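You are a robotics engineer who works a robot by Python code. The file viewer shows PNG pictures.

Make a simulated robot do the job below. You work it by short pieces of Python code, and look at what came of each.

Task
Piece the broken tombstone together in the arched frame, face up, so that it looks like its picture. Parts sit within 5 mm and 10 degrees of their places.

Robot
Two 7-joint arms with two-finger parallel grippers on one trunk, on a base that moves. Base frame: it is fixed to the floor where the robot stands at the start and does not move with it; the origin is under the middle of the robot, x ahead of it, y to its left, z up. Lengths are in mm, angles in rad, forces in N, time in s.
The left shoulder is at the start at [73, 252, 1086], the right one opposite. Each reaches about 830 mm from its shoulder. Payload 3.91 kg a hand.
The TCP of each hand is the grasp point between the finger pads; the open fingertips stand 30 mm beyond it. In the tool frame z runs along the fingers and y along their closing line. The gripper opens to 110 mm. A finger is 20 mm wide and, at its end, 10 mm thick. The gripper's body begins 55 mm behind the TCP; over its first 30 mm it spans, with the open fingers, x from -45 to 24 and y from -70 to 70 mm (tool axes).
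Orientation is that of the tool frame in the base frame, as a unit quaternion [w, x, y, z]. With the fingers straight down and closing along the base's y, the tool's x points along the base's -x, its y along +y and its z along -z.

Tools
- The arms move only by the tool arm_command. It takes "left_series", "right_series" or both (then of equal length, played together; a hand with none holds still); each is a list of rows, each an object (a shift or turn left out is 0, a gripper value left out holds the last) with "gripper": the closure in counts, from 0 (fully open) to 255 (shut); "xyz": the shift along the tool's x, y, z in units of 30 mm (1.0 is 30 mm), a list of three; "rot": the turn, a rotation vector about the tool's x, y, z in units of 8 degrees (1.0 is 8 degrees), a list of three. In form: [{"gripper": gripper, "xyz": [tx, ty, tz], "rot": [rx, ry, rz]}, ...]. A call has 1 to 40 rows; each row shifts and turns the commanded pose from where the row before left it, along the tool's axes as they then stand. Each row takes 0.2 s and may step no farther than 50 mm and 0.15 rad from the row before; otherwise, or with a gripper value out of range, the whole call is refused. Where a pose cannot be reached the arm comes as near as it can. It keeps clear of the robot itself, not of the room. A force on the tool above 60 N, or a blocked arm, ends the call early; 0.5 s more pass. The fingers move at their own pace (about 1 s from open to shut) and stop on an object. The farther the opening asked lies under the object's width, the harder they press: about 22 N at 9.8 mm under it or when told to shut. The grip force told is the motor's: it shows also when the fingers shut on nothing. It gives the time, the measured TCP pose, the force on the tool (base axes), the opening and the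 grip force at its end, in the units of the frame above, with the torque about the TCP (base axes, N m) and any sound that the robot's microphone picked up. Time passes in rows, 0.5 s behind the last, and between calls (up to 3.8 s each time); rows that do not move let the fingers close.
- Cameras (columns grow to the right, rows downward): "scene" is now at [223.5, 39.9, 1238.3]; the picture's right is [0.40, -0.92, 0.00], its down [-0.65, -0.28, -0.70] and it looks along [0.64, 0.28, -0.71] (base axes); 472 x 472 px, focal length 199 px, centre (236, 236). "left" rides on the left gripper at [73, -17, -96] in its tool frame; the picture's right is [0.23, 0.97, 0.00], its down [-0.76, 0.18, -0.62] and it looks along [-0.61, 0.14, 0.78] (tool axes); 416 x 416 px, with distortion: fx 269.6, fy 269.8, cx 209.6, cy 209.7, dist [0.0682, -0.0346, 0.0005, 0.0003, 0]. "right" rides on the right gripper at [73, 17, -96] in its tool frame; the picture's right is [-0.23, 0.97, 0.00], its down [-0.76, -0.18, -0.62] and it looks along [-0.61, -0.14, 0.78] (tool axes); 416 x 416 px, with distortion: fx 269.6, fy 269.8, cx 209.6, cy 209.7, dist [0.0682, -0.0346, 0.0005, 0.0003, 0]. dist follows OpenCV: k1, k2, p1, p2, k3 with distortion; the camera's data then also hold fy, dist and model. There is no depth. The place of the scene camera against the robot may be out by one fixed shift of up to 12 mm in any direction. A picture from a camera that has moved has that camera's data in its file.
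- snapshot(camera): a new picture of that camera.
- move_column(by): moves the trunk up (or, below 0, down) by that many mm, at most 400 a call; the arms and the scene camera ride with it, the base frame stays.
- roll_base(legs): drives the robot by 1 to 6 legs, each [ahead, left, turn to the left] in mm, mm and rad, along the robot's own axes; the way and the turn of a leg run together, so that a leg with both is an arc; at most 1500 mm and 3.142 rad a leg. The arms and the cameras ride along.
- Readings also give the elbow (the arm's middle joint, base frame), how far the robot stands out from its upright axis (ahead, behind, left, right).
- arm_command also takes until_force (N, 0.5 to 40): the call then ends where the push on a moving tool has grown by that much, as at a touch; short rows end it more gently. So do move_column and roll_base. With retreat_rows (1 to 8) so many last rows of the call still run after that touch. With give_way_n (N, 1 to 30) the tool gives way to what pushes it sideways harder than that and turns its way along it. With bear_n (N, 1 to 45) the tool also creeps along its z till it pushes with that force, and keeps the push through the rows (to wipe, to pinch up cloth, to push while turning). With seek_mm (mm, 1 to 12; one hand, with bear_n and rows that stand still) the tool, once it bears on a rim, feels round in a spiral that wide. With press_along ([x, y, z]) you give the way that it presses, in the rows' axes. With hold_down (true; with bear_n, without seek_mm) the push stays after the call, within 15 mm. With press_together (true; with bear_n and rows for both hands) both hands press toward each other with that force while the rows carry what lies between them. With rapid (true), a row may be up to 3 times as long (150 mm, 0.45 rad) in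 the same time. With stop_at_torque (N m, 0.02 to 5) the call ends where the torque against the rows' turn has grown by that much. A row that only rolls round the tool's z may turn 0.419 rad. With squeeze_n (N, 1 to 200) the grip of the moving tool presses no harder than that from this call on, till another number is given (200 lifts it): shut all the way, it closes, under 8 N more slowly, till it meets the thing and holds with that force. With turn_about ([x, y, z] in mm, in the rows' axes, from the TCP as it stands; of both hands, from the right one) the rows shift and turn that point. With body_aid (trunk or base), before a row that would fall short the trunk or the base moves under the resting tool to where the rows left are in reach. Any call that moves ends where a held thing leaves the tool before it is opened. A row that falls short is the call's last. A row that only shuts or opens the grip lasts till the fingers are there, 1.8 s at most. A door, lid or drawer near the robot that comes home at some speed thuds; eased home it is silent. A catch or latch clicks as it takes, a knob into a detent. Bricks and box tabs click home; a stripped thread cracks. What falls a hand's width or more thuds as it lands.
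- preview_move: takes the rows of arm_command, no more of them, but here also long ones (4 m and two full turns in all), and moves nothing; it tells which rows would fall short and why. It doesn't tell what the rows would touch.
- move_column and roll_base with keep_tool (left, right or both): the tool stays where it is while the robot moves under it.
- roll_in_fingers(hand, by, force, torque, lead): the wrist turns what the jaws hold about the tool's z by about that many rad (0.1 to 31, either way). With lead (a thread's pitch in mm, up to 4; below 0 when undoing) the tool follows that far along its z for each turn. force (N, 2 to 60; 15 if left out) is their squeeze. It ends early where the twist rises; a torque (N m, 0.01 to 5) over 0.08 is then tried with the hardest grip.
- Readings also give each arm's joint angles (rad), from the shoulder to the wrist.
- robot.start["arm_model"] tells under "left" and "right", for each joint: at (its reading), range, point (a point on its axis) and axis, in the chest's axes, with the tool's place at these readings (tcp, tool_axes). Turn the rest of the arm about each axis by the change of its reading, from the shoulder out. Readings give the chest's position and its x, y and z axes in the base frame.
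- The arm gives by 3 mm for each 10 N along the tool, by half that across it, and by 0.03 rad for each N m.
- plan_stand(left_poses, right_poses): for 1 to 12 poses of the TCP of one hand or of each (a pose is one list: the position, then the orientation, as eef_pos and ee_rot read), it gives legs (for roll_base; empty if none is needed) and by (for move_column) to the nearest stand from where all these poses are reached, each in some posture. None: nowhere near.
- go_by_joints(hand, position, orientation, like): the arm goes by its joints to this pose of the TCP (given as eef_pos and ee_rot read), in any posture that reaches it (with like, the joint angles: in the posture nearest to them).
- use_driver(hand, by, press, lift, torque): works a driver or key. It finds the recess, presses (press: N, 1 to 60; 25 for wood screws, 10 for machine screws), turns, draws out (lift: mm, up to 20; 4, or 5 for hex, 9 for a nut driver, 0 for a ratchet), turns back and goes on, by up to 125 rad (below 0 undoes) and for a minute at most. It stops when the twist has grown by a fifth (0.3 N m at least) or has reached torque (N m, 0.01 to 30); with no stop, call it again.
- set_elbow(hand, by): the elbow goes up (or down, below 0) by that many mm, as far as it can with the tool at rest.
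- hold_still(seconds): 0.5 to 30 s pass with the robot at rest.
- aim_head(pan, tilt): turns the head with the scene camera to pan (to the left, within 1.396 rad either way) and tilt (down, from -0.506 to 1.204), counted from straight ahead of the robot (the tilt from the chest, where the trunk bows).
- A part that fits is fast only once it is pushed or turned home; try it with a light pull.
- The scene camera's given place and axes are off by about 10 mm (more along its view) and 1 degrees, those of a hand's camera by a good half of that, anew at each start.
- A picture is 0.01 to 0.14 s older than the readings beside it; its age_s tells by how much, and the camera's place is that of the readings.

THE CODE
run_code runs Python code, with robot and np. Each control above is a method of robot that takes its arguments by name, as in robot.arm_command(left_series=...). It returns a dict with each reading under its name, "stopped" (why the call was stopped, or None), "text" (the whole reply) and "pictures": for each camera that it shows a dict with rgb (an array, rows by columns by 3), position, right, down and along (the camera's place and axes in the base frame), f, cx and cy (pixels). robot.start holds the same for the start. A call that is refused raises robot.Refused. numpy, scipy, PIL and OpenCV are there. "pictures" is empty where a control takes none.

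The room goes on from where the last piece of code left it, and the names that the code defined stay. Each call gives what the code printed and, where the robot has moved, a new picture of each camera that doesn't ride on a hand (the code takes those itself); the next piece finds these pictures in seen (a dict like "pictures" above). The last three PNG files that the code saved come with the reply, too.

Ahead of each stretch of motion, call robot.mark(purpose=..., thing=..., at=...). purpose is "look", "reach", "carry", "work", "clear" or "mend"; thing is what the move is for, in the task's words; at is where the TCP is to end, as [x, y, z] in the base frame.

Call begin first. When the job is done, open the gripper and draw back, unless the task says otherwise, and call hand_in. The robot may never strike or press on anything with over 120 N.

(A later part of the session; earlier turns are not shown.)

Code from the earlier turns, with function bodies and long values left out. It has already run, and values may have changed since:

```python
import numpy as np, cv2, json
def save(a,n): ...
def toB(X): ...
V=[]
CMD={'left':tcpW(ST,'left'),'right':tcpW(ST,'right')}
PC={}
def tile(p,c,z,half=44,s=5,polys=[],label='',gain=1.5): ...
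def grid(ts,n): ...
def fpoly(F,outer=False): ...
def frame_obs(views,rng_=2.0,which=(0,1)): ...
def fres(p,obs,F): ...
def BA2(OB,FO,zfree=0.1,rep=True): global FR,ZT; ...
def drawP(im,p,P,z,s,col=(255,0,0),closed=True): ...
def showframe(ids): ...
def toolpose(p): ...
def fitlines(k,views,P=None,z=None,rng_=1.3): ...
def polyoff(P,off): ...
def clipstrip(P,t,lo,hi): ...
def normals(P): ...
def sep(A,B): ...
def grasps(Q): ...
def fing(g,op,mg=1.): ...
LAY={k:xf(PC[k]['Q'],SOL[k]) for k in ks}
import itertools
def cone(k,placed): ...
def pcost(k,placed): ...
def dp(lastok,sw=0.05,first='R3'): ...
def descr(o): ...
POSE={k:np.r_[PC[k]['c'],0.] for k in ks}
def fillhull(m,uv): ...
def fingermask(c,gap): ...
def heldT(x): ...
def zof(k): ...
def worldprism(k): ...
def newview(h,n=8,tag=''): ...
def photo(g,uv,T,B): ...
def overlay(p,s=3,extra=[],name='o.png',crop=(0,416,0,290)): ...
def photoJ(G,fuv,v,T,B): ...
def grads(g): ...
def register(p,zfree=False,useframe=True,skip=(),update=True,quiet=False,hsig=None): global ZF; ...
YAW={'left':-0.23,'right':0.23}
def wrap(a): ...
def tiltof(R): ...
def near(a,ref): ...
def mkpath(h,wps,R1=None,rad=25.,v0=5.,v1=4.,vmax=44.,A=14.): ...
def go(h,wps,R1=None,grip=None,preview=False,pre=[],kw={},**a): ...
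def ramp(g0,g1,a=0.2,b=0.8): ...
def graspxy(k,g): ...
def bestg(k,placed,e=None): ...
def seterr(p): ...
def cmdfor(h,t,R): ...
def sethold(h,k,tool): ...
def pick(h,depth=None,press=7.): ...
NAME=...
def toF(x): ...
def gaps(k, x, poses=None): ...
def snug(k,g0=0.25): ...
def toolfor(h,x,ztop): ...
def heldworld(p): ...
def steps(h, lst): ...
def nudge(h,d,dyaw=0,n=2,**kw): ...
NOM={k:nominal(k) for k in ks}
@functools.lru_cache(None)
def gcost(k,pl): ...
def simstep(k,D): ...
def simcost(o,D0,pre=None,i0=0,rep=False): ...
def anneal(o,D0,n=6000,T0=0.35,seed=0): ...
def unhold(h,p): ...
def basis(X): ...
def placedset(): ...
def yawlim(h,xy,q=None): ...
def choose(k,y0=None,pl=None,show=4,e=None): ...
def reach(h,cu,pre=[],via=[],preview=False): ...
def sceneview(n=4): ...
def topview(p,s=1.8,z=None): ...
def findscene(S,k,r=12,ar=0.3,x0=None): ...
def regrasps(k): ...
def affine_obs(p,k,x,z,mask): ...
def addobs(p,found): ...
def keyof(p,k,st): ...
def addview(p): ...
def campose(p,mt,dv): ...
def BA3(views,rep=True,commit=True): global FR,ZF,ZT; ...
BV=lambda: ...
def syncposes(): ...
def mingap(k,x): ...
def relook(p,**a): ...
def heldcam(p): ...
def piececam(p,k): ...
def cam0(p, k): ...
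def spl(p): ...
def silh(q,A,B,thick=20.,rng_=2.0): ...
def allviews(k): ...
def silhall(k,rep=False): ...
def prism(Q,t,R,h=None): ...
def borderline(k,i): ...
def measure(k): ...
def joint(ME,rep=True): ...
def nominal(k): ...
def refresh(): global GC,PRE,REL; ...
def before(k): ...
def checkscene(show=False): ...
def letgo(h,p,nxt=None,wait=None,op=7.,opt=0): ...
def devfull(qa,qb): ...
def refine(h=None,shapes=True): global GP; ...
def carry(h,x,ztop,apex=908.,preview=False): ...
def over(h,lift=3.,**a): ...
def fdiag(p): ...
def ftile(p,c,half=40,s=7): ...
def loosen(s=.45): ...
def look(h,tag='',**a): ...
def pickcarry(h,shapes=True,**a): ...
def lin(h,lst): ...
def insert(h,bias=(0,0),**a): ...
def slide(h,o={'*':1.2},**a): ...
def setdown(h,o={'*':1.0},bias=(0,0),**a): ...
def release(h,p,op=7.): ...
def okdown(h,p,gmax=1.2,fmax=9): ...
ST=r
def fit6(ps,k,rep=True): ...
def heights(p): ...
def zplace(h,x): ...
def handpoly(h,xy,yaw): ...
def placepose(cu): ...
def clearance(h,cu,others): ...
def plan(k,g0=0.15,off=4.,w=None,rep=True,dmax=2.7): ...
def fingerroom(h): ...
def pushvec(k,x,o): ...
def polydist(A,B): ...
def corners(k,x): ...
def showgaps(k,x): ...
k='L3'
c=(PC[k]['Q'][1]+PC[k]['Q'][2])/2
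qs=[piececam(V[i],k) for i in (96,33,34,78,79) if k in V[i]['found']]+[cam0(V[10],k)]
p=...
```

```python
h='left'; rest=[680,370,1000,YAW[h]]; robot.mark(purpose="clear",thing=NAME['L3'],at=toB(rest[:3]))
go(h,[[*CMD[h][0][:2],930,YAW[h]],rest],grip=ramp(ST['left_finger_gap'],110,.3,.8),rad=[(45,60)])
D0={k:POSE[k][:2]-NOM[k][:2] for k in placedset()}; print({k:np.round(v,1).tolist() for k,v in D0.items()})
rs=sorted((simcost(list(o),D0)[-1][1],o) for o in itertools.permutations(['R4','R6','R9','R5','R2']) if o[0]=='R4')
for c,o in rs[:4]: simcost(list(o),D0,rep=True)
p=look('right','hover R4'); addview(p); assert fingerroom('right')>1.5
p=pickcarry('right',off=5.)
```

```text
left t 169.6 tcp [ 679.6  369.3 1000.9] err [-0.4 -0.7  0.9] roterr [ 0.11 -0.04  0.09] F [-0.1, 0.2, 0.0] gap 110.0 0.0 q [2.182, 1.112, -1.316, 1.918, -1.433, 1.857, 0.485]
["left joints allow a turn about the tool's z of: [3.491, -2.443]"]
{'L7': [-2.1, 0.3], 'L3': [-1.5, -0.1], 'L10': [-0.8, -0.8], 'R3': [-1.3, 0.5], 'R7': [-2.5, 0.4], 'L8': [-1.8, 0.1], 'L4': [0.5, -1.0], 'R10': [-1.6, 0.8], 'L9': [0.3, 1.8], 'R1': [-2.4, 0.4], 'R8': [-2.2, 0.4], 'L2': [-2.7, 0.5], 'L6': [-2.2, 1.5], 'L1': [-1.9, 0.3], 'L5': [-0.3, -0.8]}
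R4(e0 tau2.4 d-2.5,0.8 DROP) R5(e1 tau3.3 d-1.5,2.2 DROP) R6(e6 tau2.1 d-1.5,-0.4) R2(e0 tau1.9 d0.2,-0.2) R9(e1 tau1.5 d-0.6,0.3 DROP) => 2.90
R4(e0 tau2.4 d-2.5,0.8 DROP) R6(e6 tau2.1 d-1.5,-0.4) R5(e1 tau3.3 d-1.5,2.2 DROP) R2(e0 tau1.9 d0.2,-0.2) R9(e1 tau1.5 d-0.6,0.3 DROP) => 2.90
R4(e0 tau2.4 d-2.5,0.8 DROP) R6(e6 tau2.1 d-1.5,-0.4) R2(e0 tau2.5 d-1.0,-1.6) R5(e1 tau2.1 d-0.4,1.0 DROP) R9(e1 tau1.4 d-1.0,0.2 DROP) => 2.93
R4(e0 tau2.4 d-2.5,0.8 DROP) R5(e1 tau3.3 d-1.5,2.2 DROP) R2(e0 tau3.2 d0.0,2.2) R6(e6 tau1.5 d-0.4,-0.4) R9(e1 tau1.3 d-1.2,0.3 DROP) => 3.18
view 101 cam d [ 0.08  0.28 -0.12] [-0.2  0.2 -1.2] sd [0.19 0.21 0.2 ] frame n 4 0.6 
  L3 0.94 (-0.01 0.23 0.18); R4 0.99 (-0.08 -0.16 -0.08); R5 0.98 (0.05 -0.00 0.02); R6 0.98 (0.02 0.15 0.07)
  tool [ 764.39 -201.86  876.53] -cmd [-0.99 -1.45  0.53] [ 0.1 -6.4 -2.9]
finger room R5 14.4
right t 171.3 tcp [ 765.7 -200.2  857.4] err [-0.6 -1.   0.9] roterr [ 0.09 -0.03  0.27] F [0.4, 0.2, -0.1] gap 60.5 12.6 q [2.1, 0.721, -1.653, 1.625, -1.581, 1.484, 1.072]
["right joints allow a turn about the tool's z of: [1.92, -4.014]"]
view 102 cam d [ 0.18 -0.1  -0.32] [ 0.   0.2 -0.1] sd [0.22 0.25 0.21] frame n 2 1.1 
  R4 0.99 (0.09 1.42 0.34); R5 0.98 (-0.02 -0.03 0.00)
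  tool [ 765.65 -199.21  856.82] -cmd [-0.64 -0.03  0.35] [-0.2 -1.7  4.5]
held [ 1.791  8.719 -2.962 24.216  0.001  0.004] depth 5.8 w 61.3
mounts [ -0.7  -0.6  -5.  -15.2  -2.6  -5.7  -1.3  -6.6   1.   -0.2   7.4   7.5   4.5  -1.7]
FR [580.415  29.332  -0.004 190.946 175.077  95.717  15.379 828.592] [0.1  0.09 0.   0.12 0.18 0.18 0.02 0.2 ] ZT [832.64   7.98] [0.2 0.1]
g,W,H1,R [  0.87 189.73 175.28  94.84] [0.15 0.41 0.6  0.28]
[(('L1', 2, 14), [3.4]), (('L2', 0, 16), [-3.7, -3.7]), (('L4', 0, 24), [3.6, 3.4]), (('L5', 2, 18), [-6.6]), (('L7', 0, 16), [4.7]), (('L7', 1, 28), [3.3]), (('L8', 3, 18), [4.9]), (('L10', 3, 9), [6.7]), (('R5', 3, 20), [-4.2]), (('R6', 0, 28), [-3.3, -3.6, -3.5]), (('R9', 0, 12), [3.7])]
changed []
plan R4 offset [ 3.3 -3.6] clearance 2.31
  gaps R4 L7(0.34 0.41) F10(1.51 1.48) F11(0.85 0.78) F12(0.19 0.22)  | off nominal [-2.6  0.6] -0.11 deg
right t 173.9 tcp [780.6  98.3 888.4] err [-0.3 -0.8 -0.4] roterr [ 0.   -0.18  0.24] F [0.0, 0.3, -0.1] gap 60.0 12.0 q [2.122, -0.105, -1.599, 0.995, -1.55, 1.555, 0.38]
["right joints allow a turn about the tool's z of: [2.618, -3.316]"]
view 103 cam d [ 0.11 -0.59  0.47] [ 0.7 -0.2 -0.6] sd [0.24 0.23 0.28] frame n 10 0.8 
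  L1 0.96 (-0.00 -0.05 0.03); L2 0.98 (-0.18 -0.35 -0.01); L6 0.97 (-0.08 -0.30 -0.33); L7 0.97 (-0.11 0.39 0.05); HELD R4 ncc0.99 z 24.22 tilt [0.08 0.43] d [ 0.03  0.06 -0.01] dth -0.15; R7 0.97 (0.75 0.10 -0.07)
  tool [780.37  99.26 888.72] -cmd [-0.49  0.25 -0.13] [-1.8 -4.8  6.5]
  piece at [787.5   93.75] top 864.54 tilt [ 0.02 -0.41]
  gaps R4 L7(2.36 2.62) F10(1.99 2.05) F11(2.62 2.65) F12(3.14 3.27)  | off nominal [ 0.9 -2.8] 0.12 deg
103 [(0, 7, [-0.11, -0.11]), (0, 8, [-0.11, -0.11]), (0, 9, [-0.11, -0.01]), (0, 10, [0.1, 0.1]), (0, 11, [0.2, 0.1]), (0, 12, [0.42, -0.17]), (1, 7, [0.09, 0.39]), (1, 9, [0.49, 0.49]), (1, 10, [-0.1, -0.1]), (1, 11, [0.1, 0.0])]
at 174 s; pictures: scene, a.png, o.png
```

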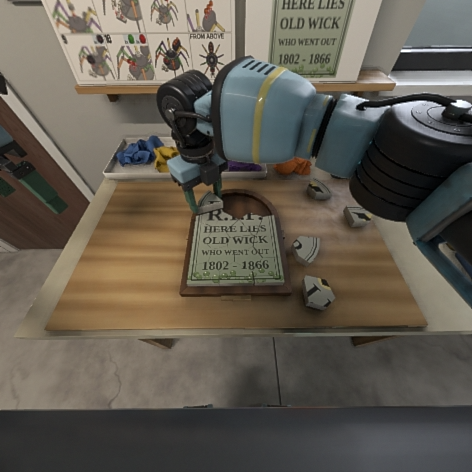

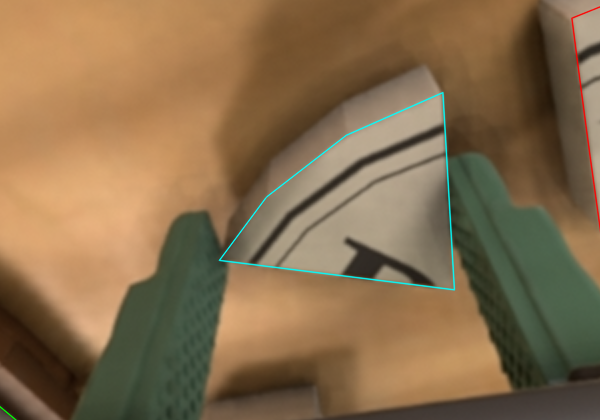

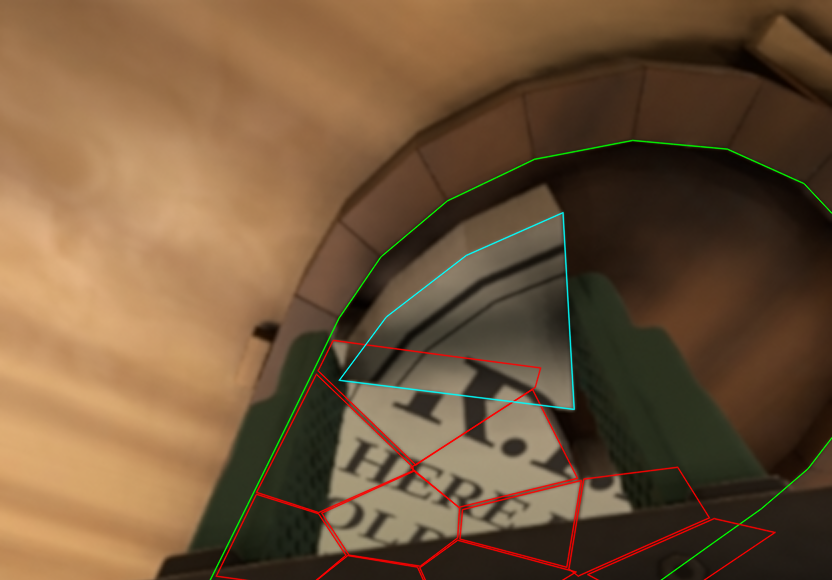

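```python
p=setdown('right',{'F':0.7,'*':0.3},off=5.); overlay(p,s=2,name='a.png')
if okdown('right',p,gmax=1.5):
    p=release('right',p); overlay(p,s=2,name='b.png')
    D0={k:POSE[k][:2]-NOM[k][:2] for k in placedset()}
    rs=sorted((simcost(list(o),D0)[-1][1],o) for o in itertools.permutations(['R6','R9','R5','R2']))
    for c,o in rs[:10]: simcost(list(o),D0,rep=True)
```

```text
plan R4 offset [ 3.3 -3.6] clearance 2.30
  gaps R4 L7(0.32 0.37) F10(1.50 1.48) F11(0.85 0.78) F12(0.19 0.24)  | off nominal [-2.6  0.6] -0.08 deg
push [-0.5  0.9] over ['L7'] z 848.8
right t 175.2 tcp [777.  102.  872.5] err [-0.1 -1.3 -0.6] roterr [ 0.01 -0.01  0.03] F [-0.2, 0.0, -1.0] gap 60.0 12.2 q [2.098, -0.113, -1.609, 0.986, -1.559, 1.539, 0.391]
["right joints allow a turn about the tool's z of: [2.618, -3.316]"]
view 104 cam d [-0.03 -0.27 -0.11] [ 0.4  0.3 -0.4] sd [0.22 0.23 0.27] frame n 6 0.5 
  L2 0.98 (0.12 0.03 0.04); L6 0.98 (0.10 -0.01 -0.12); L7 0.98 (0.06 0.04 0.13); HELD R4 ncc0.98 z 24.20 tilt [0.1  0.46] d [ 0.02  0.01 -0.02] dth -0.02; R7 0.97 (0.17 0.10 -0.12)
  tool [777.62 102.53 873.64] -cmd [ 0.54 -0.78  0.49] [-0.6 -4.  -0.4]
  piece at [784.52  96.97] top 849.43 tilt [0.1  0.03]
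  gaps R4 L7(0.98 0.40) F10(1.55 1.37) F11(0.91 0.66) F12(0.25 0.12)  | off nominal [-2.1  0.5] -0.50 deg
  force W [-0.2  0.1 -1. ]
  OK
right t 175.7 tcp [777.  102.  872.5] err [-0.1 -1.3 -0.6] roterr [ 0.01 -0.01  0.03] F [-0.1, -0.4, 0.4] gap 67.1 0.1 q [2.098, -0.113, -1.609, 0.986, -1.559, 1.539, 0.391]
["right joints allow a turn about the tool's z of: [2.618, -3.316]"]
view 105 cam d [ 0.07 -0.27 -0.23] [ 0.3  0.3 -0.4] sd [0.22 0.22 0.23] frame n 6 0.2 
  L2 0.98 (0.06 0.03 0.03); L6 0.97 (0.06 0.06 -0.00); L7 0.98 (0.07 0.04 -0.09); R4 0.98 (-0.02 -0.01 0.12); R7 0.97 (0.09 0.05 -0.06)
  tool [777.71 102.55 873.52] -cmd [ 0.62 -0.75  0.37] [-0.3 -3.9 -0.6]
  gaps R4 L7(0.76 0.42) F10(1.51 1.38) F11(0.90 0.71) F12(0.28 0.20)  | off nominal [-2.1  0.5] -0.38 deg
R5(e1 tau3.0 d-1.4,2.1 DROP) R6(e6 tau2.1 d-1.4,-0.4) R2(e0 tau1.7 d0.0,-0.3) R9(e1 tau1.4 d-0.4,0.3 DROP) => 2.48
R6(e6 tau2.1 d-1.4,-0.4) R5(e1 tau3.0 d-1.4,2.1 DROP) R2(e0 tau1.7 d0.0,-0.3) R9(e1 tau1.4 d-0.4,0.3 DROP) => 2.48
R6(e6 tau2.1 d-1.4,-0.4) R2(e0 tau2.4 d-1.0,-1.6) R5(e1 tau2.0 d-0.8,1.4 DROP) R9(e1 tau1.3 d-0.8,0.6 DROP) => 2.53
R5(e1 tau3.0 d-1.4,2.1 DROP) R2(e0 tau3.2 d0.0,2.0) R6(e6 tau1.5 d-0.8,-0.4) R9(e1 tau1.3 d-0.9,0.6 DROP) => 2.66
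R5(e1 tau3.0 d-1.4,2.1 DROP) R2(e0 tau3.2 d0.0,2.0) R9(e1 tau1.3 d-0.6,2.0 DROP) R6(e5 tau1.5 d-0.2,1.2 DROP) => 2.84
R6(e6 tau2.1 d-1.4,-0.4) R2(e0 tau2.4 d-1.0,-1.6) R9(e1 tau1.3 d-1.0,-1.0 DROP) R5(e1 tau1.4 d-1.0,-0.3 DROP) => 2.87
R5(e1 tau3.0 d-1.4,2.1 DROP) R6(e6 tau2.1 d-1.4,-0.4) R9(e1 tau1.4 d-2.5,1.0 DROP) R2(e0 tau1.7 d-1.5,1.0 DROP) => 2.99
R6(e6 tau2.1 d-1.4,-0.4) R5(e1 tau3.0 d-1.4,2.1 DROP) R9(e1 tau1.4 d-2.5,1.0 DROP) R2(e0 tau1.7 d-1.5,1.0 DROP) => 2.99
R6(e6 tau2.1 d-1.4,-0.4) R9(e1 tau2.0 d-2.5,0.9 DROP) R2(e0 tau1.7 d-1.0,-1.6 DROP) R5(e1 tau1.3 d-1.5,0.4 DROP) => 3.24
R2(e0 tau4.8 d0.2,0.2) R6(e6 tau1.1 d-0.8,-0.4) R9(e1 tau1.5 d-1.0,-1.0 DROP) R5(e1 tau1.3 d-1.5,0.4 DROP) => 3.25
at 176 s; pictures: scene, a.png, b.png
```

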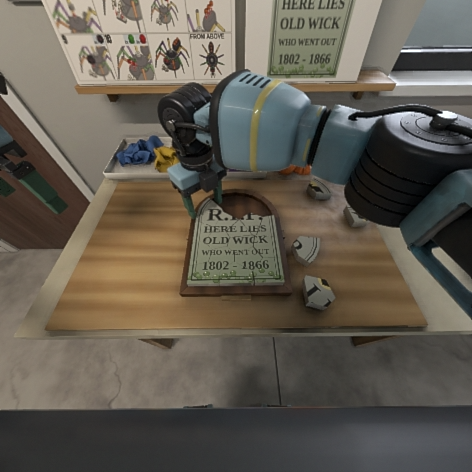

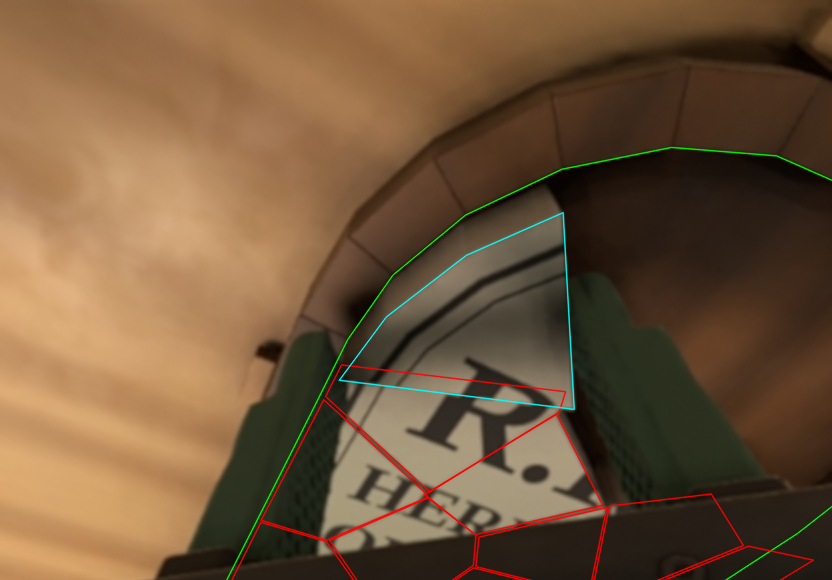

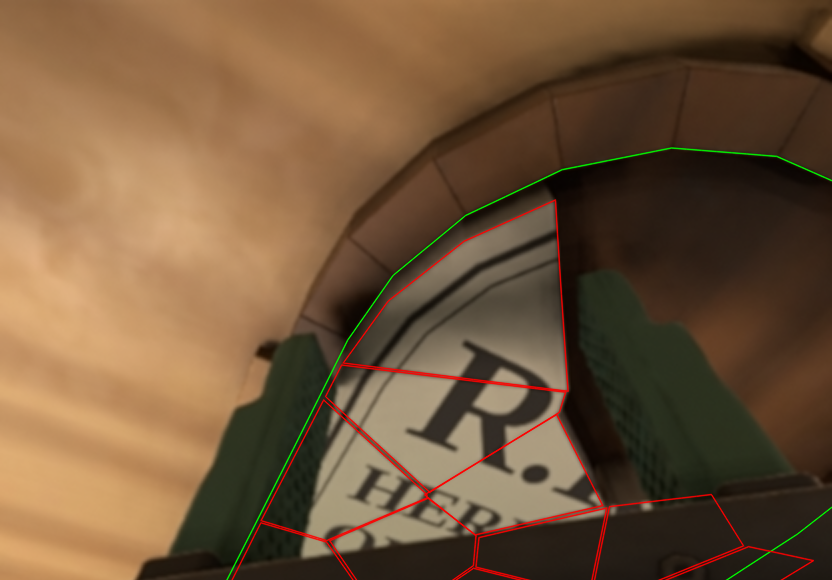

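```python
ORDER=['R6','R9','R5','R2']; simcost(ORDER,D0,rep=True)
o=choose('R6',pl=before('R6'),show=5); reach('right',o[0]); p=look('right','hover R6'); addview(p); fingerroom('right'); overlay(p,s=2)
k='R6'; save(grid([tile(q,[0,0],0,half=44,s=6,polys=[(PC[k]['Q'],(255,0,0),1)],gain=1.5,label=str(q['id'])) for q in [piececam(p,k),piececam(V[58],k),cam0(V[9],k)]],3),'a.png')
```

```text
R6(e6 tau2.1 d-1.4,-0.4) R9(e1 tau2.0 d-2.5,0.9 DROP) R5(e1 tau1.3 d-1.4,2.1 DROP) R2(e0 tau1.7 d-1.5,1.0 DROP) => 3.31
   R6 e 6 w56 b7 m4 al0 yaw -225 -> -172  cost 0.41
   R6 e 6 w56 b7 m4 al0 yaw -45 -> 8  cost 0.42
   R6 e 5 w69 b-2 m7 al0 yaw -98 -> -45 DROP cost 0.57
   R6 e 3 w56 b-6 m7 al0 yaw -211 -> -158 DROP cost 0.71
   R6 e 3 w56 b-6 m7 al0 yaw -31 -> 22 DROP cost 0.76
right t 179.0 tcp [ 666.4 -129.8  875.6] err [ 0.8 -0.7 -0.4] roterr [ 0.1  -0.06  0.24] F [0.3, -0.2, 0.0] gap 67.1 0.0 q [2.133, 0.712, -1.655, 2.012, -1.587, 1.499, 2.084]
["right joints allow a turn about the tool's z of: [0.873, -5.061]"]
view 106 cam d [ 0.01 -0.74 -0.11] [1.2 0.1 0.1] sd [0.25 0.18 0.24] frame n 5 0.1 
  L3 0.97 (-0.08 -0.30 -0.35); L5 0.93 (0.03 0.08 -0.05); L6 0.96 (-0.14 0.10 -0.15); L10 0.97 (-0.19 0.08 -0.01); R6 0.99 (0.04 0.03 0.03)
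  tool [ 666.98 -130.86  874.87] -cmd [ 1.37 -1.78 -1.13] [1.3 0.  2.3]
finger room frame 9.7
at 179 s; pictures: scene, o.png, a.png
```

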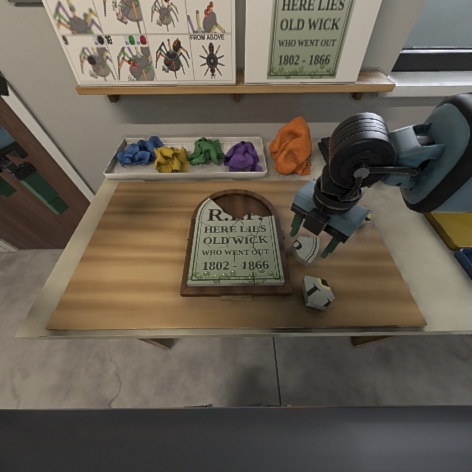

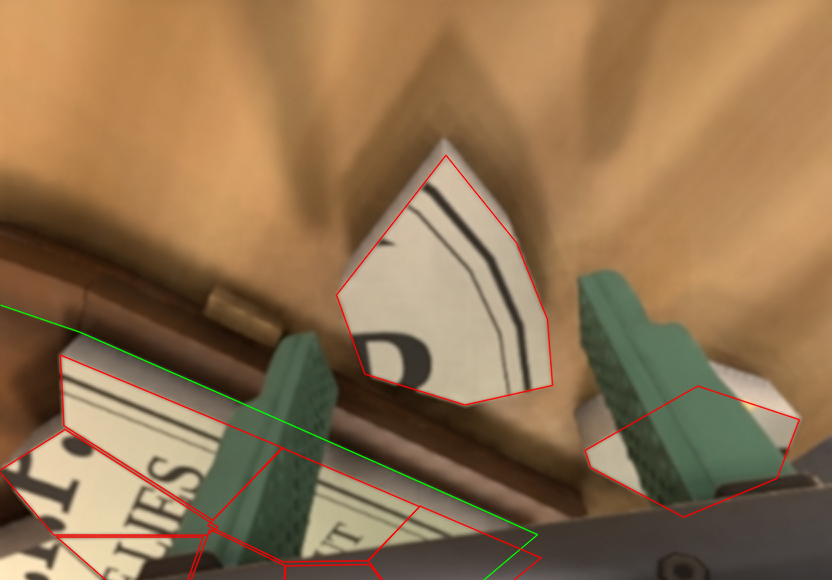

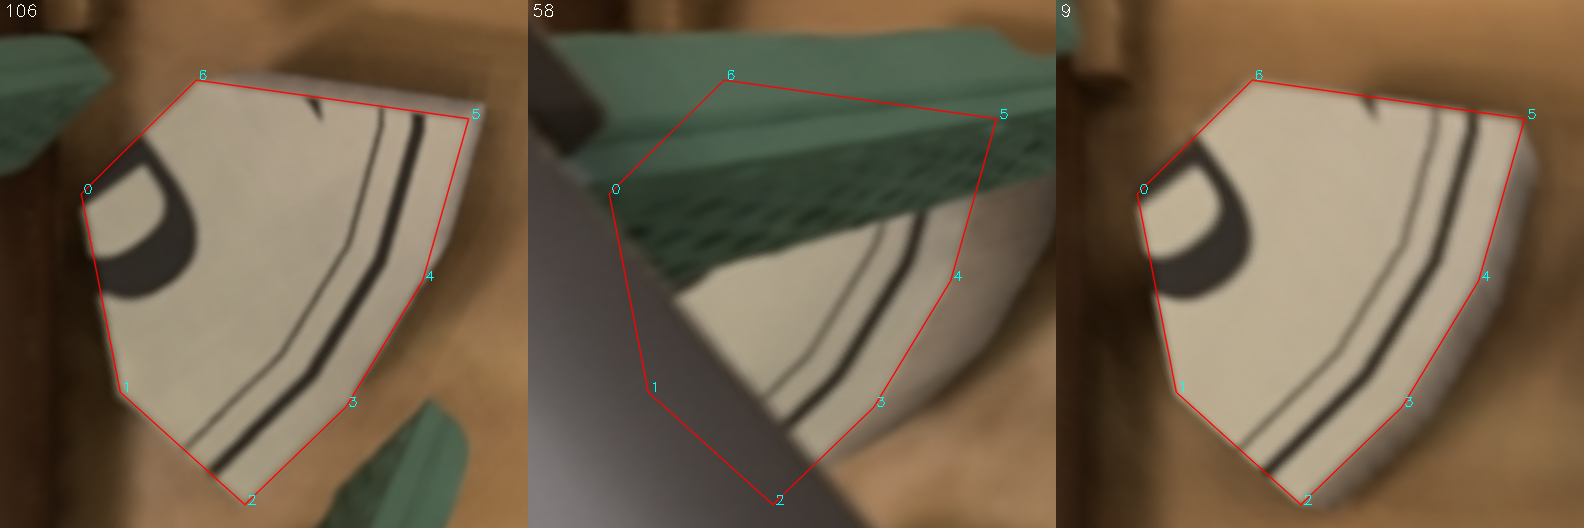

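```python
p=pickcarry('right',off=5.)
```

```text
right t 180.1 tcp [ 665.9 -128.4  858.2] err [ 1.6 -1.1  0. ] roterr [ 0.17 -0.06  0.33] F [-0.1, 0.1, 0.6] gap 55.8 14.7 q [2.103, 0.705, -1.669, 2.011, -1.621, 1.478, 2.091]
["right joints allow a turn about the tool's z of: [0.873, -5.061]"]
view 107 cam d [ 0.09 -0.6   0.17] [-0.2  0.5 -0.2] sd [0.27 0.23 0.24] frame n 2 0.4 
  L3 0.98 (0.01 -0.07 -0.02); L10 0.98 (-0.02 0.01 -0.01); R6 0.98 (-0.01 0.05 0.06)
  tool [ 665.76 -128.65  858.45] -cmd [ 1.48 -1.39  0.28] [ 1.4 -0.1  5.4]
held [ 2.152  1.918 -2.353 25.813 -0.     0.   ] depth 4.2 w 56.3
mounts [ -0.7  -0.6  -5.  -15.2  -2.6  -5.7  -1.3  -6.5   1.   -0.1   7.4   7.5   4.5  -1.9]
FR [580.422  29.363  -0.004 190.923 175.094  95.669  15.389 828.613] [0.1  0.09 0.   0.12 0.18 0.17 0.02 0.2 ] ZT [832.66   7.98] [0.2 0.1]
g,W,H1,R [  0.86 189.68 175.23  94.82] [0.15 0.41 0.6  0.28]
[(('L1', 2, 14), [3.3]), (('L2', 0, 16), [-3.8, -3.7]), (('L3', 4, 14), [3.8]), (('L4', 0, 24), [3.6, 3.7]), (('L5', 2, 18), [-6.5]), (('L7', 0, 16), [4.7]), (('L7', 1, 28), [3.2, 3.4]), (('L8', 3, 18), [5.0]), (('R5', 3, 20), [-4.0]), (('R6', 0, 34), [-3.4, -3.3]), (('R9', 0, 12), [3.8])]
changed []
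plan R6 offset [3.3 3.7] clearance 2.01
  gaps R6 L3(0.74 1.01) L10(0.36 0.19) F1(0.26 0.18) F2(0.68 0.49) F3(1.03 1.02)  | off nominal [-1.5 -0.5] 0.09 deg
right t 182.7 tcp [780.7 -31.4 889.7] err [-0.6 -1.3 -0.5] roterr [ 0.12 -0.24 -0.12] F [-0.5, -0.4, -1.3] gap 55.8 14.2 q [2.138, 0.291, -1.609, 1.384, -1.543, 1.543, 0.949]
["right joints allow a turn about the tool's z of: [2.094, -3.84]"]
view 108 cam d [ 0.31  0.17 -0.28] [0.5 0.  1.8] sd [0.21 0.22 0.22] frame n 7 0.8 
  L2 0.95 (-0.12 0.05 0.13); L3 0.97 (0.29 0.29 0.03); L5 0.96 (0.16 -0.20 -0.09); L6 0.98 (-0.05 0.16 -0.02); L7 0.98 (-0.14 0.02 0.26); L10 0.97 (0.22 0.17 -0.34); R4 0.99 (-0.06 0.07 0.13); HELD R6 ncc0.98 z 25.78 tilt [-0.11  0.12] d [-0.07 -0.04  0.18] dth 0.09; R8 0.98 (0.10 0.05 0.07)
  tool [780.95 -31.46 889.46] -cmd [-0.33 -1.39 -0.77] [ 1.4 -3.8 -0.4]
  piece at [783.45 -33.09] top 863.69 tilt [-0.03 -0.34]
  gaps R6 L3(1.06 1.33) L10(2.78 2.81) F1(3.20 3.14) F2(2.89 2.72) F3(2.36 2.39)  | off nominal [0.6 2.8] 0.15 deg
108 [(0, 4, [-0.0, -0.1]), (0, 5, [0.2, -0.1]), (0, 6, [0.0, -0.1]), (0, 8, [0.05, -0.14]), (1, 0, [0.29, 0.29]), (1, 2, [-0.01, -0.01]), (1, 3, [0.39, 0.4])]
at 183 s; pictures: scene, a.png, o.png
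```

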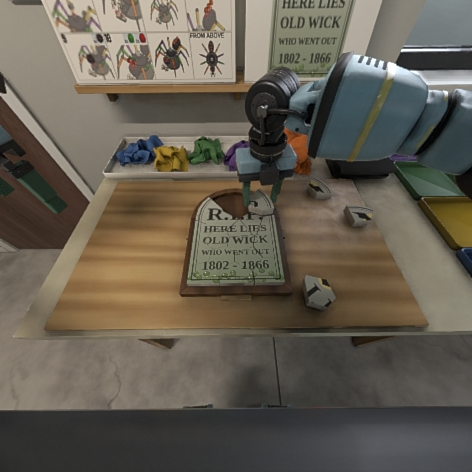

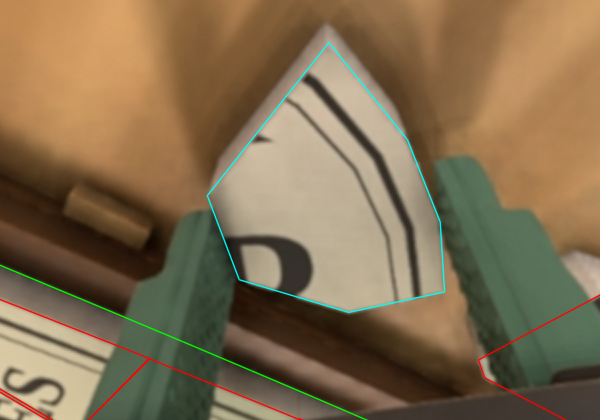

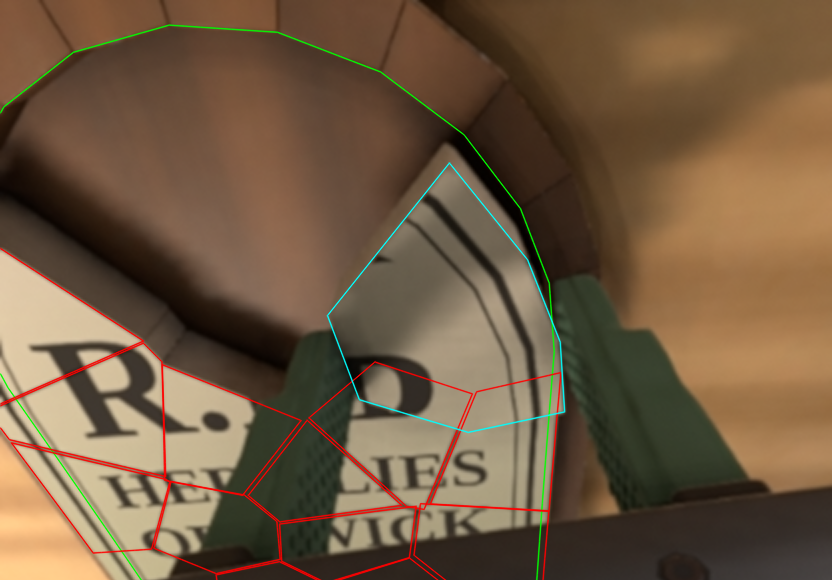

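```python
p=setdown('right',{'F':1.1,'L10':1.0,'*':0.3},off=5.); overlay(p,s=2,name='a.png')
if okdown('right',p,gmax=1.2):
    p=release('right',p); overlay(p,s=2,name='b.png')
    D0={k:POSE[k][:2]-NOM[k][:2] for k in placedset()}
    rs=sorted((simcost(list(o),D0)[-1][1],o) for o in itertools.permutations(['R9','R5','R2']))
    for c,o in rs: simcost(list(o),D0,rep=True)
```

```text
plan R6 offset [3.2 3.7] clearance 1.96
  gaps R6 L3(0.71 0.95) L10(0.19 0.17) F1(0.27 0.17) F2(0.65 0.44) F3(0.97 0.94)  | off nominal [-1.4 -0.5] 0.04 deg
push [-0.7 -1.5] over [] z 840.8
right t 184.2 tcp [778.7 -34.9 867.7] err [-0.2 -0.3  1.3] roterr [ 0.02 -0.01 -0.01] F [-0.2, -0.2, 0.2] gap 55.8 13.9 q [2.103, 0.298, -1.625, 1.389, -1.566, 1.515, 0.948]
["right joints allow a turn about the tool's z of: [1.92, -3.84]"]
view 109 cam d [ 0.23  0.08 -0.38] [0.3 0.3 0.3] sd [0.19 0.22 0.25] frame n 4 0.2 
  L2 0.96 (-0.06 -0.04 -0.08); L3 0.97 (0.06 0.01 0.01); L6 0.98 (-0.03 -0.02 0.08); L7 0.98 (-0.00 -0.06 0.03); L10 0.96 (-0.18 -0.07 -0.17); HELD R6 ncc0.98 z 25.85 tilt [-0.16  0.14] d [-0.07  0.01  0.07] dth -0.03
  tool [779.19 -35.06 866.77] -cmd [ 0.33 -0.53  0.37] [ 0.1 -0.5  0.4]
  piece at [781.37 -36.73] top 840.91 tilt [-0.13  0.16]
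  gaps R6 L3(0.76 0.99) L10(0.22 0.29) F1(-0.10 -0.20) F2(0.32 0.12) F3(0.71 0.69)  | off nominal [-1.5 -0.8] 0.06 deg
  force W [-0.2 -0.1  0.2]
  OK
right t 184.8 tcp [778.7 -35.  867.8] err [-0.1 -0.5  1.4] roterr [ 0.02 -0.01 -0.01] F [-0.4, 0.1, 0.2] gap 62.8 0.2 q [2.103, 0.298, -1.625, 1.389, -1.566, 1.515, 0.948]
["right joints allow a turn about the tool's z of: [1.92, -3.84]"]
view 110 cam d [ 0.32  0.04 -0.4 ] [0.2 0.4 0.3] sd [0.18 0.22 0.21] frame n 4 0.2 
  L2 0.95 (-0.00 0.07 -0.01); L3 0.98 (0.00 0.02 0.02); L6 0.97 (-0.00 0.02 -0.00); L7 0.98 (-0.02 0.04 0.01); L10 0.96 (-0.01 0.02 -0.01); R6 0.98 (-0.03 0.08 0.01)
  tool [779.24 -35.1  866.76] -cmd [ 0.39 -0.57  0.37] [ 0.  -0.6  0.1]
  gaps R6 L3(0.71 0.94) L10(0.21 0.29) F1(-0.03 -0.12) F2(0.40 0.20) F3(0.79 0.77)  | off nominal [-1.5 -0.8] 0.06 deg
R5(e1 tau3.1 d-1.4,2.1 DROP) R2(e0 tau1.9 d0.2,0.0) R9(e1 tau1.5 d-0.6,0.3 DROP) => 1.85
R2(e0 tau2.6 d-1.2,-1.8) R5(e1 tau2.0 d-0.6,1.2 DROP) R9(e1 tau1.4 d-0.9,0.4 DROP) => 2.00
R2(e0 tau2.6 d-1.2,-1.8) R9(e1 tau1.4 d-1.5,-0.8 DROP) R5(e1 tau1.5 d-1.5,0.2 DROP) => 2.32
R5(e1 tau3.1 d-1.4,2.1 DROP) R9(e1 tau1.5 d-2.5,1.0 DROP) R2(e0 tau1.8 d-1.5,0.6 DROP) => 2.39
R9(e1 tau2.1 d-2.5,0.6 DROP) R2(e0 tau1.8 d-1.2,-1.8 DROP) R5(e1 tau1.4 d-1.5,0.3 DROP) => 2.59
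R9(e1 tau2.1 d-2.5,0.6 DROP) R5(e1 tau1.4 d-1.5,2.1 DROP) R2(e0 tau1.8 d-1.5,0.6 DROP) => 2.63
at 185 s; pictures: scene, a.png, b.png
```

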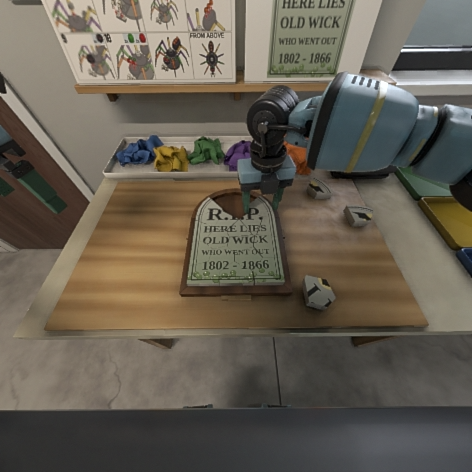

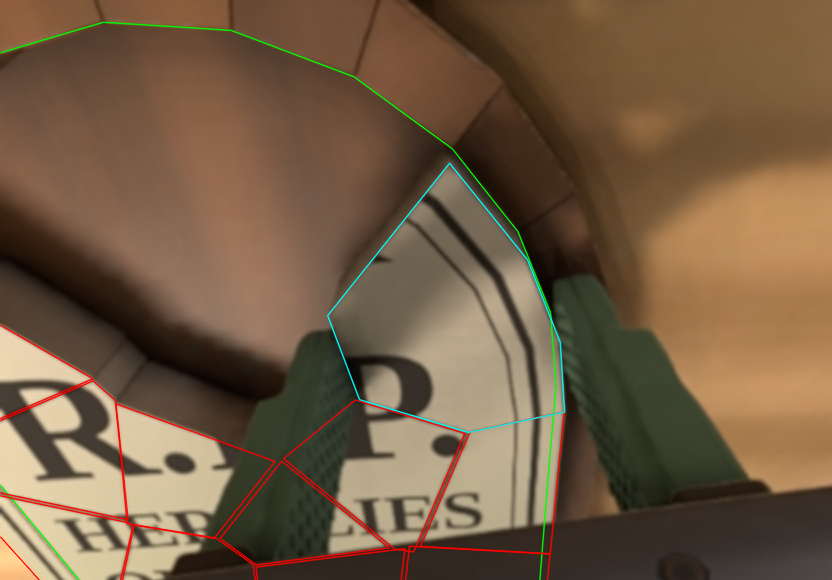

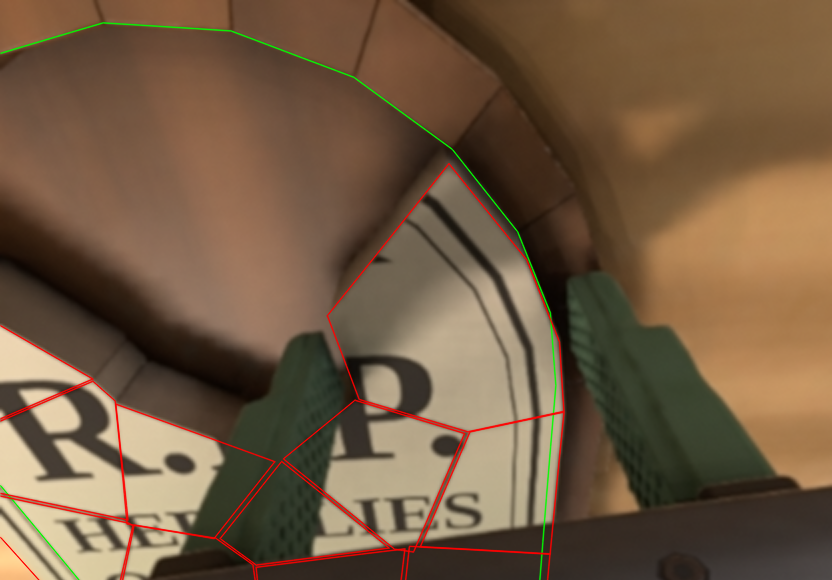

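```python
ORDER=['R9','R5','R2']
o=choose('R9',pl=before('R9'),show=5); reach('right',o[0]); p=look('right','hover R9'); addview(p); fingerroom('right'); overlay(p,s=2)
k='R9'; save(grid([tile(q,[0,0],0,half=44,s=6,polys=[(PC[k]['Q'],(255,0,0),1)],gain=1.5,label=str(q['id'])) for q in [piececam(p,k),piececam(V[48],k),cam0(V[7],k)]],3),'a.png')
```

```text
R9 e 1 w55 b7 m5 al0 yaw -109 -> -51 DROP cost 0.79
   R9 e 2 w66 b7 m5 al0 yaw -230 -> -173 DROP cost 0.86
   R9 e 2 w66 b7 m5 al0 yaw -50 -> 7 DROP cost 0.95
   R9 e 4 w54 b12 m5 al0 yaw -105 -> -48 DROP cost 1.24
   R9 e 0 w52 b14 m7 al0 yaw -181 -> -123 DROP cost 1.27
right t 187.7 tcp [ 561.  -142.3  876.5] err [-1.3 -0.9  0.5] roterr [ 0.26 -0.25 -0.03] F [0.0, -0.4, -0.7] gap 65.4 0.1 q [2.093, 0.838, -1.637, 2.402, -1.637, 1.525, 0.319]
["right joints allow a turn about the tool's z of: [2.618, -3.316]"]
view 111 cam d [ 0.04 -0.14  0.33] [ 0.5 -0.1 -1.4] sd [0.24 0.22 0.29] frame n 1 1.5 
  R9 0.99 (-0.00 -0.03 -0.35)
  tool [ 560.93 -143.14  876.33] -cmd [-1.45 -1.7   0.33] [ 1.9 -6.6 -0.6]
finger room frame 47.4
at 188 s; pictures: scene, o.png, a.png
```

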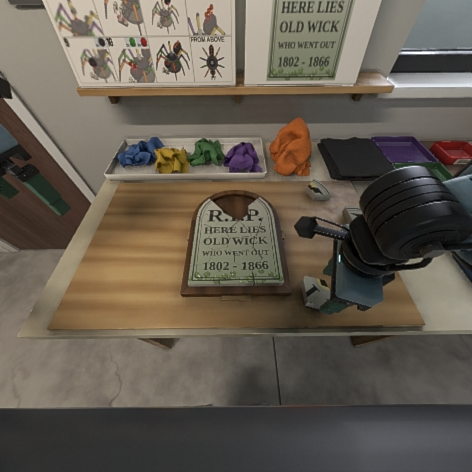

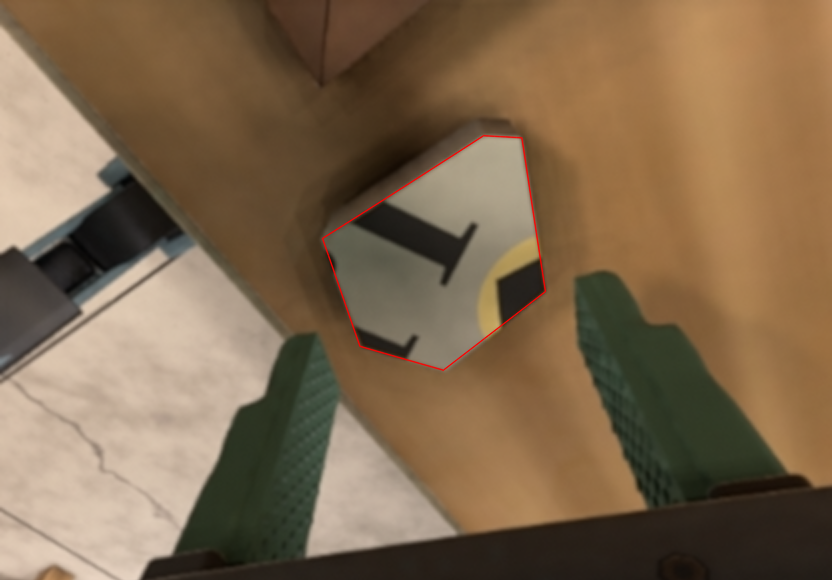

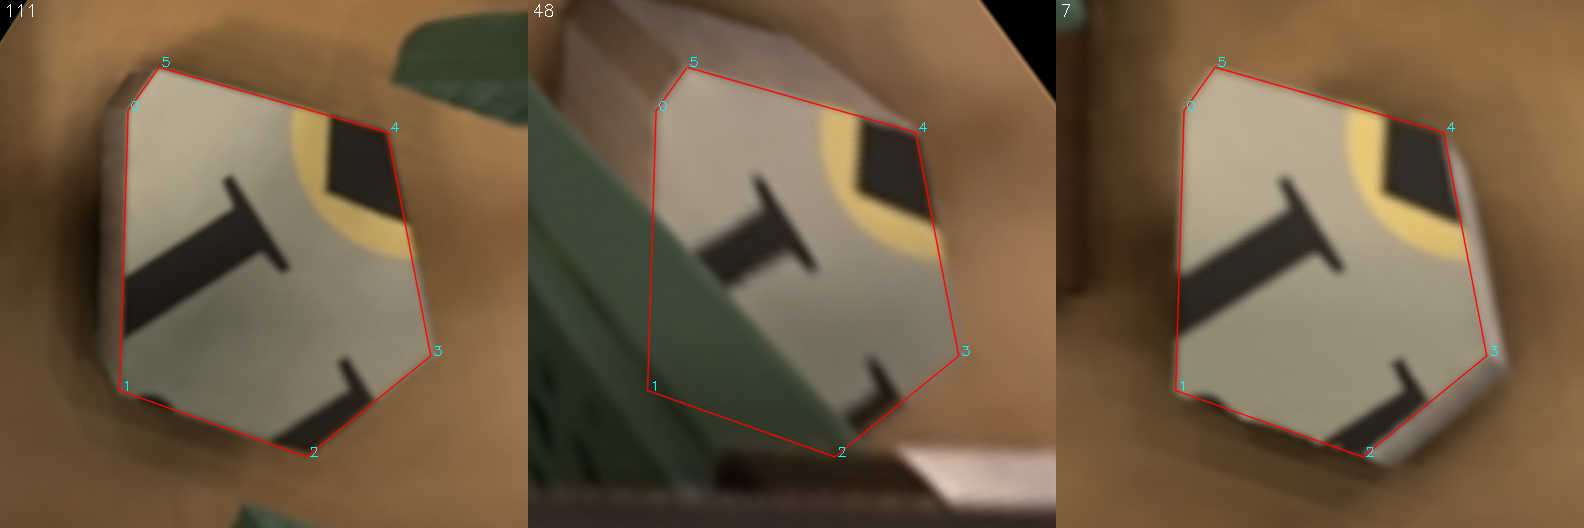

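```python
p=pickcarry('right',off=5.)
```

```text
right t 188.8 tcp [ 563.  -141.5  858.1] err [-0.8 -1.8  1.4] roterr [ 0.31 -0.02  0.11] F [-0.6, 0.2, 0.2] gap 54.6 13.3 q [2.051, 0.827, -1.662, 2.379, -1.684, 1.506, 0.312]
["right joints allow a turn about the tool's z of: [2.618, -3.316]"]
view 112 cam d [-0.11  0.17  0.3 ] [0.2 0.3 0.1] sd [0.45 0.45 0.32] frame n 0  
  R9 0.98 (0.43 -0.68 -0.25)
  tool [ 563.1  -141.52  857.73] -cmd [-0.67 -1.78  1.  ] [ 3.3 -2.1  3.7]
held [10.316  0.208  1.902 25.074 -0.005  0.   ] depth 4.9 w 55.5
mounts [ -0.7  -0.5  -5.  -15.2  -2.6  -5.7  -1.2  -6.5   1.   -0.1   7.4   7.6   4.4  -2. ]
FR [580.421  29.373  -0.004 190.915 175.119  95.604  15.392 828.625] [0.1  0.08 0.   0.11 0.17 0.16 0.02 0.2 ] ZT [832.67   7.98] [0.2 0.1]
g,W,H1,R [  0.91 189.86 175.41  94.91] [0.15 0.39 0.59 0.27]
[(('L1', 2, 14), [3.5]), (('L2', 0, 16), [-3.8, -3.8]), (('L3', 4, 14), [3.5]), (('L4', 0, 24), [3.7, 3.5]), (('L5', 2, 18), [-6.6]), (('L7', 0, 16), [4.8]), (('L7', 1, 28), [3.3, 3.4]), (('L8', 3, 18), [5.0]), (('R5', 3, 20), [-3.9]), (('R6', 0, 34), [-3.5, -3.3])]
changed [('R9', 3, [0.7, -0.1])]
plan R9 offset [4.9 0.4] clearance 2.10
  gaps R9 L7(0.71 0.67) L6(0.79 1.12) L3(0.19 0.15) R6(2.51 2.28) R4[0.39] L1[0.32] | off nominal [-2.6  0.7] -0.30 deg
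right t 191.4 tcp [785.4  17.2 891.5] err [-0.  -0.8  1.6] roterr [ 0.09 -0.15 -0.07] F [0.4, -0.6, -0.7] gap 54.6 13.5 q [2.096, 0.14, -1.573, 1.236, -1.58, 1.567, -1.148]
["right joints allow a turn about the tool's z of: [4.189, -1.745]"]
view 113 cam d [-0.18  0.06  0.39] [1.1 0.2 0.5] sd [0.24 0.21 0.15] frame n 10 0.4 
  L1 0.99 (-0.18 -0.05 0.04); L3 0.99 (0.08 -0.13 0.11); L5 0.97 (0.08 -0.23 -0.16); L6 0.99 (-0.10 -0.30 0.17); L7 0.92 (0.15 -0.12 -0.15); L10 0.97 (0.08 -0.08 0.08); R4 0.98 (0.09 -0.24 -0.12); R6 0.94 (0.03 -0.10 0.02); R8 0.99 (0.03 -0.05 0.06); HELD R9 ncc0.99 z 25.22 tilt [0.27 0.15] d [ 0.08 -0.07 -0.01] dth -0.21
  tool [785.17  17.49 891.89] -cmd [-0.21 -0.49  2.  ] [ 2.8 -4.  -2.1]
  piece at [778.98  25.68] top 866.66 tilt [-0.07  0.29]
  gaps R9 L7(1.44 1.41) L6(4.51 4.45) L3(5.02 4.74) R6(3.15 2.81) R4[0.70] L1[5.67] | off nominal [2.5 1.8] -0.63 deg
113 [(0, 4, [-0.3, -0.4]), (0, 5, [-0.1, -0.1]), (0, 7, [-0.09, -0.09]), (0, 8, [0.11, -0.09]), (0, 9, [0.02, 0.01]), (1, 3, [-0.2, -0.21]), (1, 4, [-0.2, -0.0]), (1, 7, [0.01, 0.01]), (1, 8, [0.11, 0.11]), (1, 9, [0.02, 0.11])]
at 191 s; pictures: scene, a.png, o.png
```

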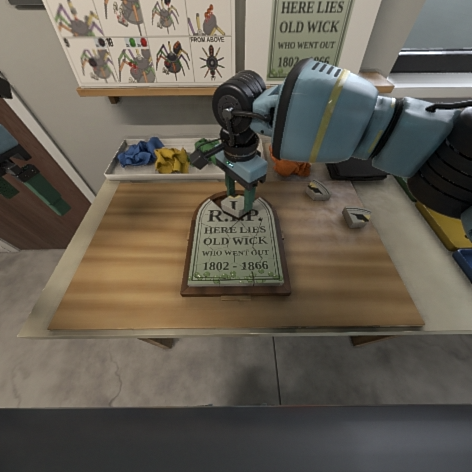

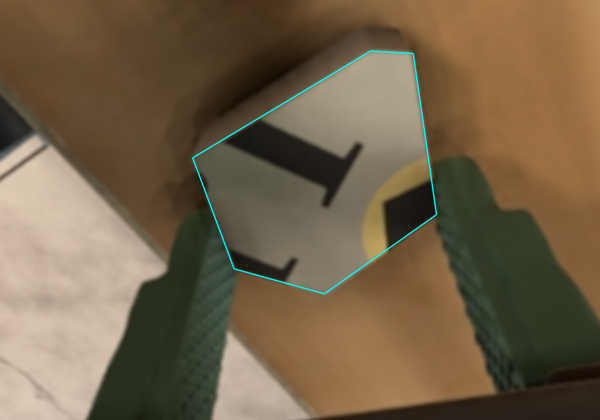

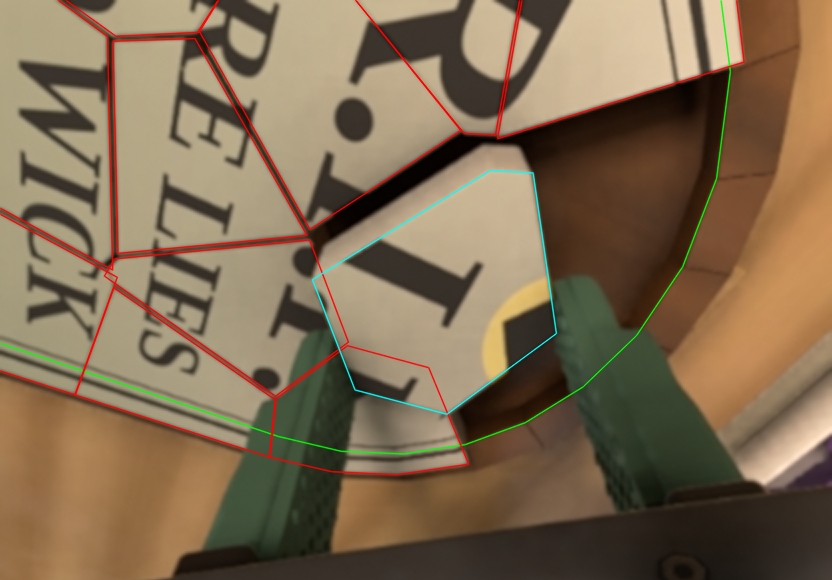

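```python
import inspect
p=setdown('right',{'*':0.5},off=5.)
if okdown('right',p): p=release('right',p)
overlay(p,s=2)
```

```text
plan R9 offset [4.9 0.3] clearance 2.05
  gaps R9 L7(0.48 0.46) L6(0.74 1.00) L3(0.23 0.17) R6(2.59 2.39) R4[0.29] L1[0.46] | off nominal [-2.6  0.7] -0.22 deg
push [-0.7  0.2] over ['L3', 'R6'] z 847.8
right t 192.6 tcp [779.7  15.  871.7] err [ 0.1 -2.   0.6] roterr [-0.05  0.05 -0.01] F [-0.7, -0.3, -1.1] gap 54.6 14.0 q [2.066, 0.157, -1.588, 1.271, -1.602, 1.538, -1.138]
["right joints allow a turn about the tool's z of: [4.014, -1.745]"]
view 114 cam d [0.12 0.01 0.28] [-0.6 -0.  -0.1] sd [0.21 0.19 0.14] frame n 7 0.2 
  L1 0.99 (0.13 0.07 -0.02); L3 0.99 (-0.44 -0.29 0.62); L5 0.97 (-0.22 -0.15 -0.02); L6 0.99 (0.10 0.00 -0.05); L7 0.93 (0.06 0.10 -0.06); L10 0.97 (0.09 0.03 -0.02); R4 0.97 (0.11 -0.03 -0.14); R6 0.96 (0.04 -0.01 -0.15); R8 0.99 (0.19 0.06 0.02); HELD R9 ncc0.99 z 25.22 tilt [0.59 0.27] d [-0.01  0.03  0.  ] dth -0.10
  tool [779.91  15.45 872.13] -cmd [ 0.37 -1.56  1.06] [ 0.1 -0.6 -1. ]
  piece at [773.72  23.57] top 846.88 tilt [-0.27  0.51]
  gaps R9 L7(1.39 1.38) L6(1.07 1.34) L3(0.20 -0.23) R6(1.62 1.48) R4[1.08] L1[0.50] | off nominal [-2.8 -0.3] -0.25 deg
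  force W [-0.8 -0.1 -1.1]
  OK
right t 193.4 tcp [779.2  15.2 871.8] err [-0.3 -1.8  0.7] roterr [-0.14  0.11 -0.12] F [-0.4, 0.0, -0.4] gap 61.8 0.0 q [2.066, 0.157, -1.588, 1.272, -1.602, 1.539, -1.136]
["right joints allow a turn about the tool's z of: [4.014, -1.745]"]
view 115 cam d [ 0.02 -0.06  0.49] [-0.8 -0.  -0.1] sd [0.21 0.19 0.14] frame n 8 0.3 
  L1 0.99 (-0.07 -0.00 -0.00); L3 0.99 (-0.04 0.16 0.26); L5 0.97 (-0.07 -0.02 0.03); L6 0.99 (-0.04 0.05 0.03); L7 0.93 (0.03 -0.02 -0.17); L10 0.97 (-0.04 -0.00 0.06); R4 0.97 (0.01 0.02 -0.09); R6 0.96 (-0.06 -0.03 -0.06); R8 0.99 (-0.06 0.00 -0.02); R9 0.99 (0.48 0.60 -0.84)
  tool [779.38  15.56 872.34] -cmd [-0.17 -1.45  1.27] [ 0.3  0.2 -1.4]
  gaps R9 L7(1.17 1.07) L6(1.57 1.15) L3(1.18 0.13) R6(2.37 1.87) R4[0.49] L1[0.64] | off nominal [-2.3  0.3] -1.09 deg
at 193 s; pictures: scene, o.png
```

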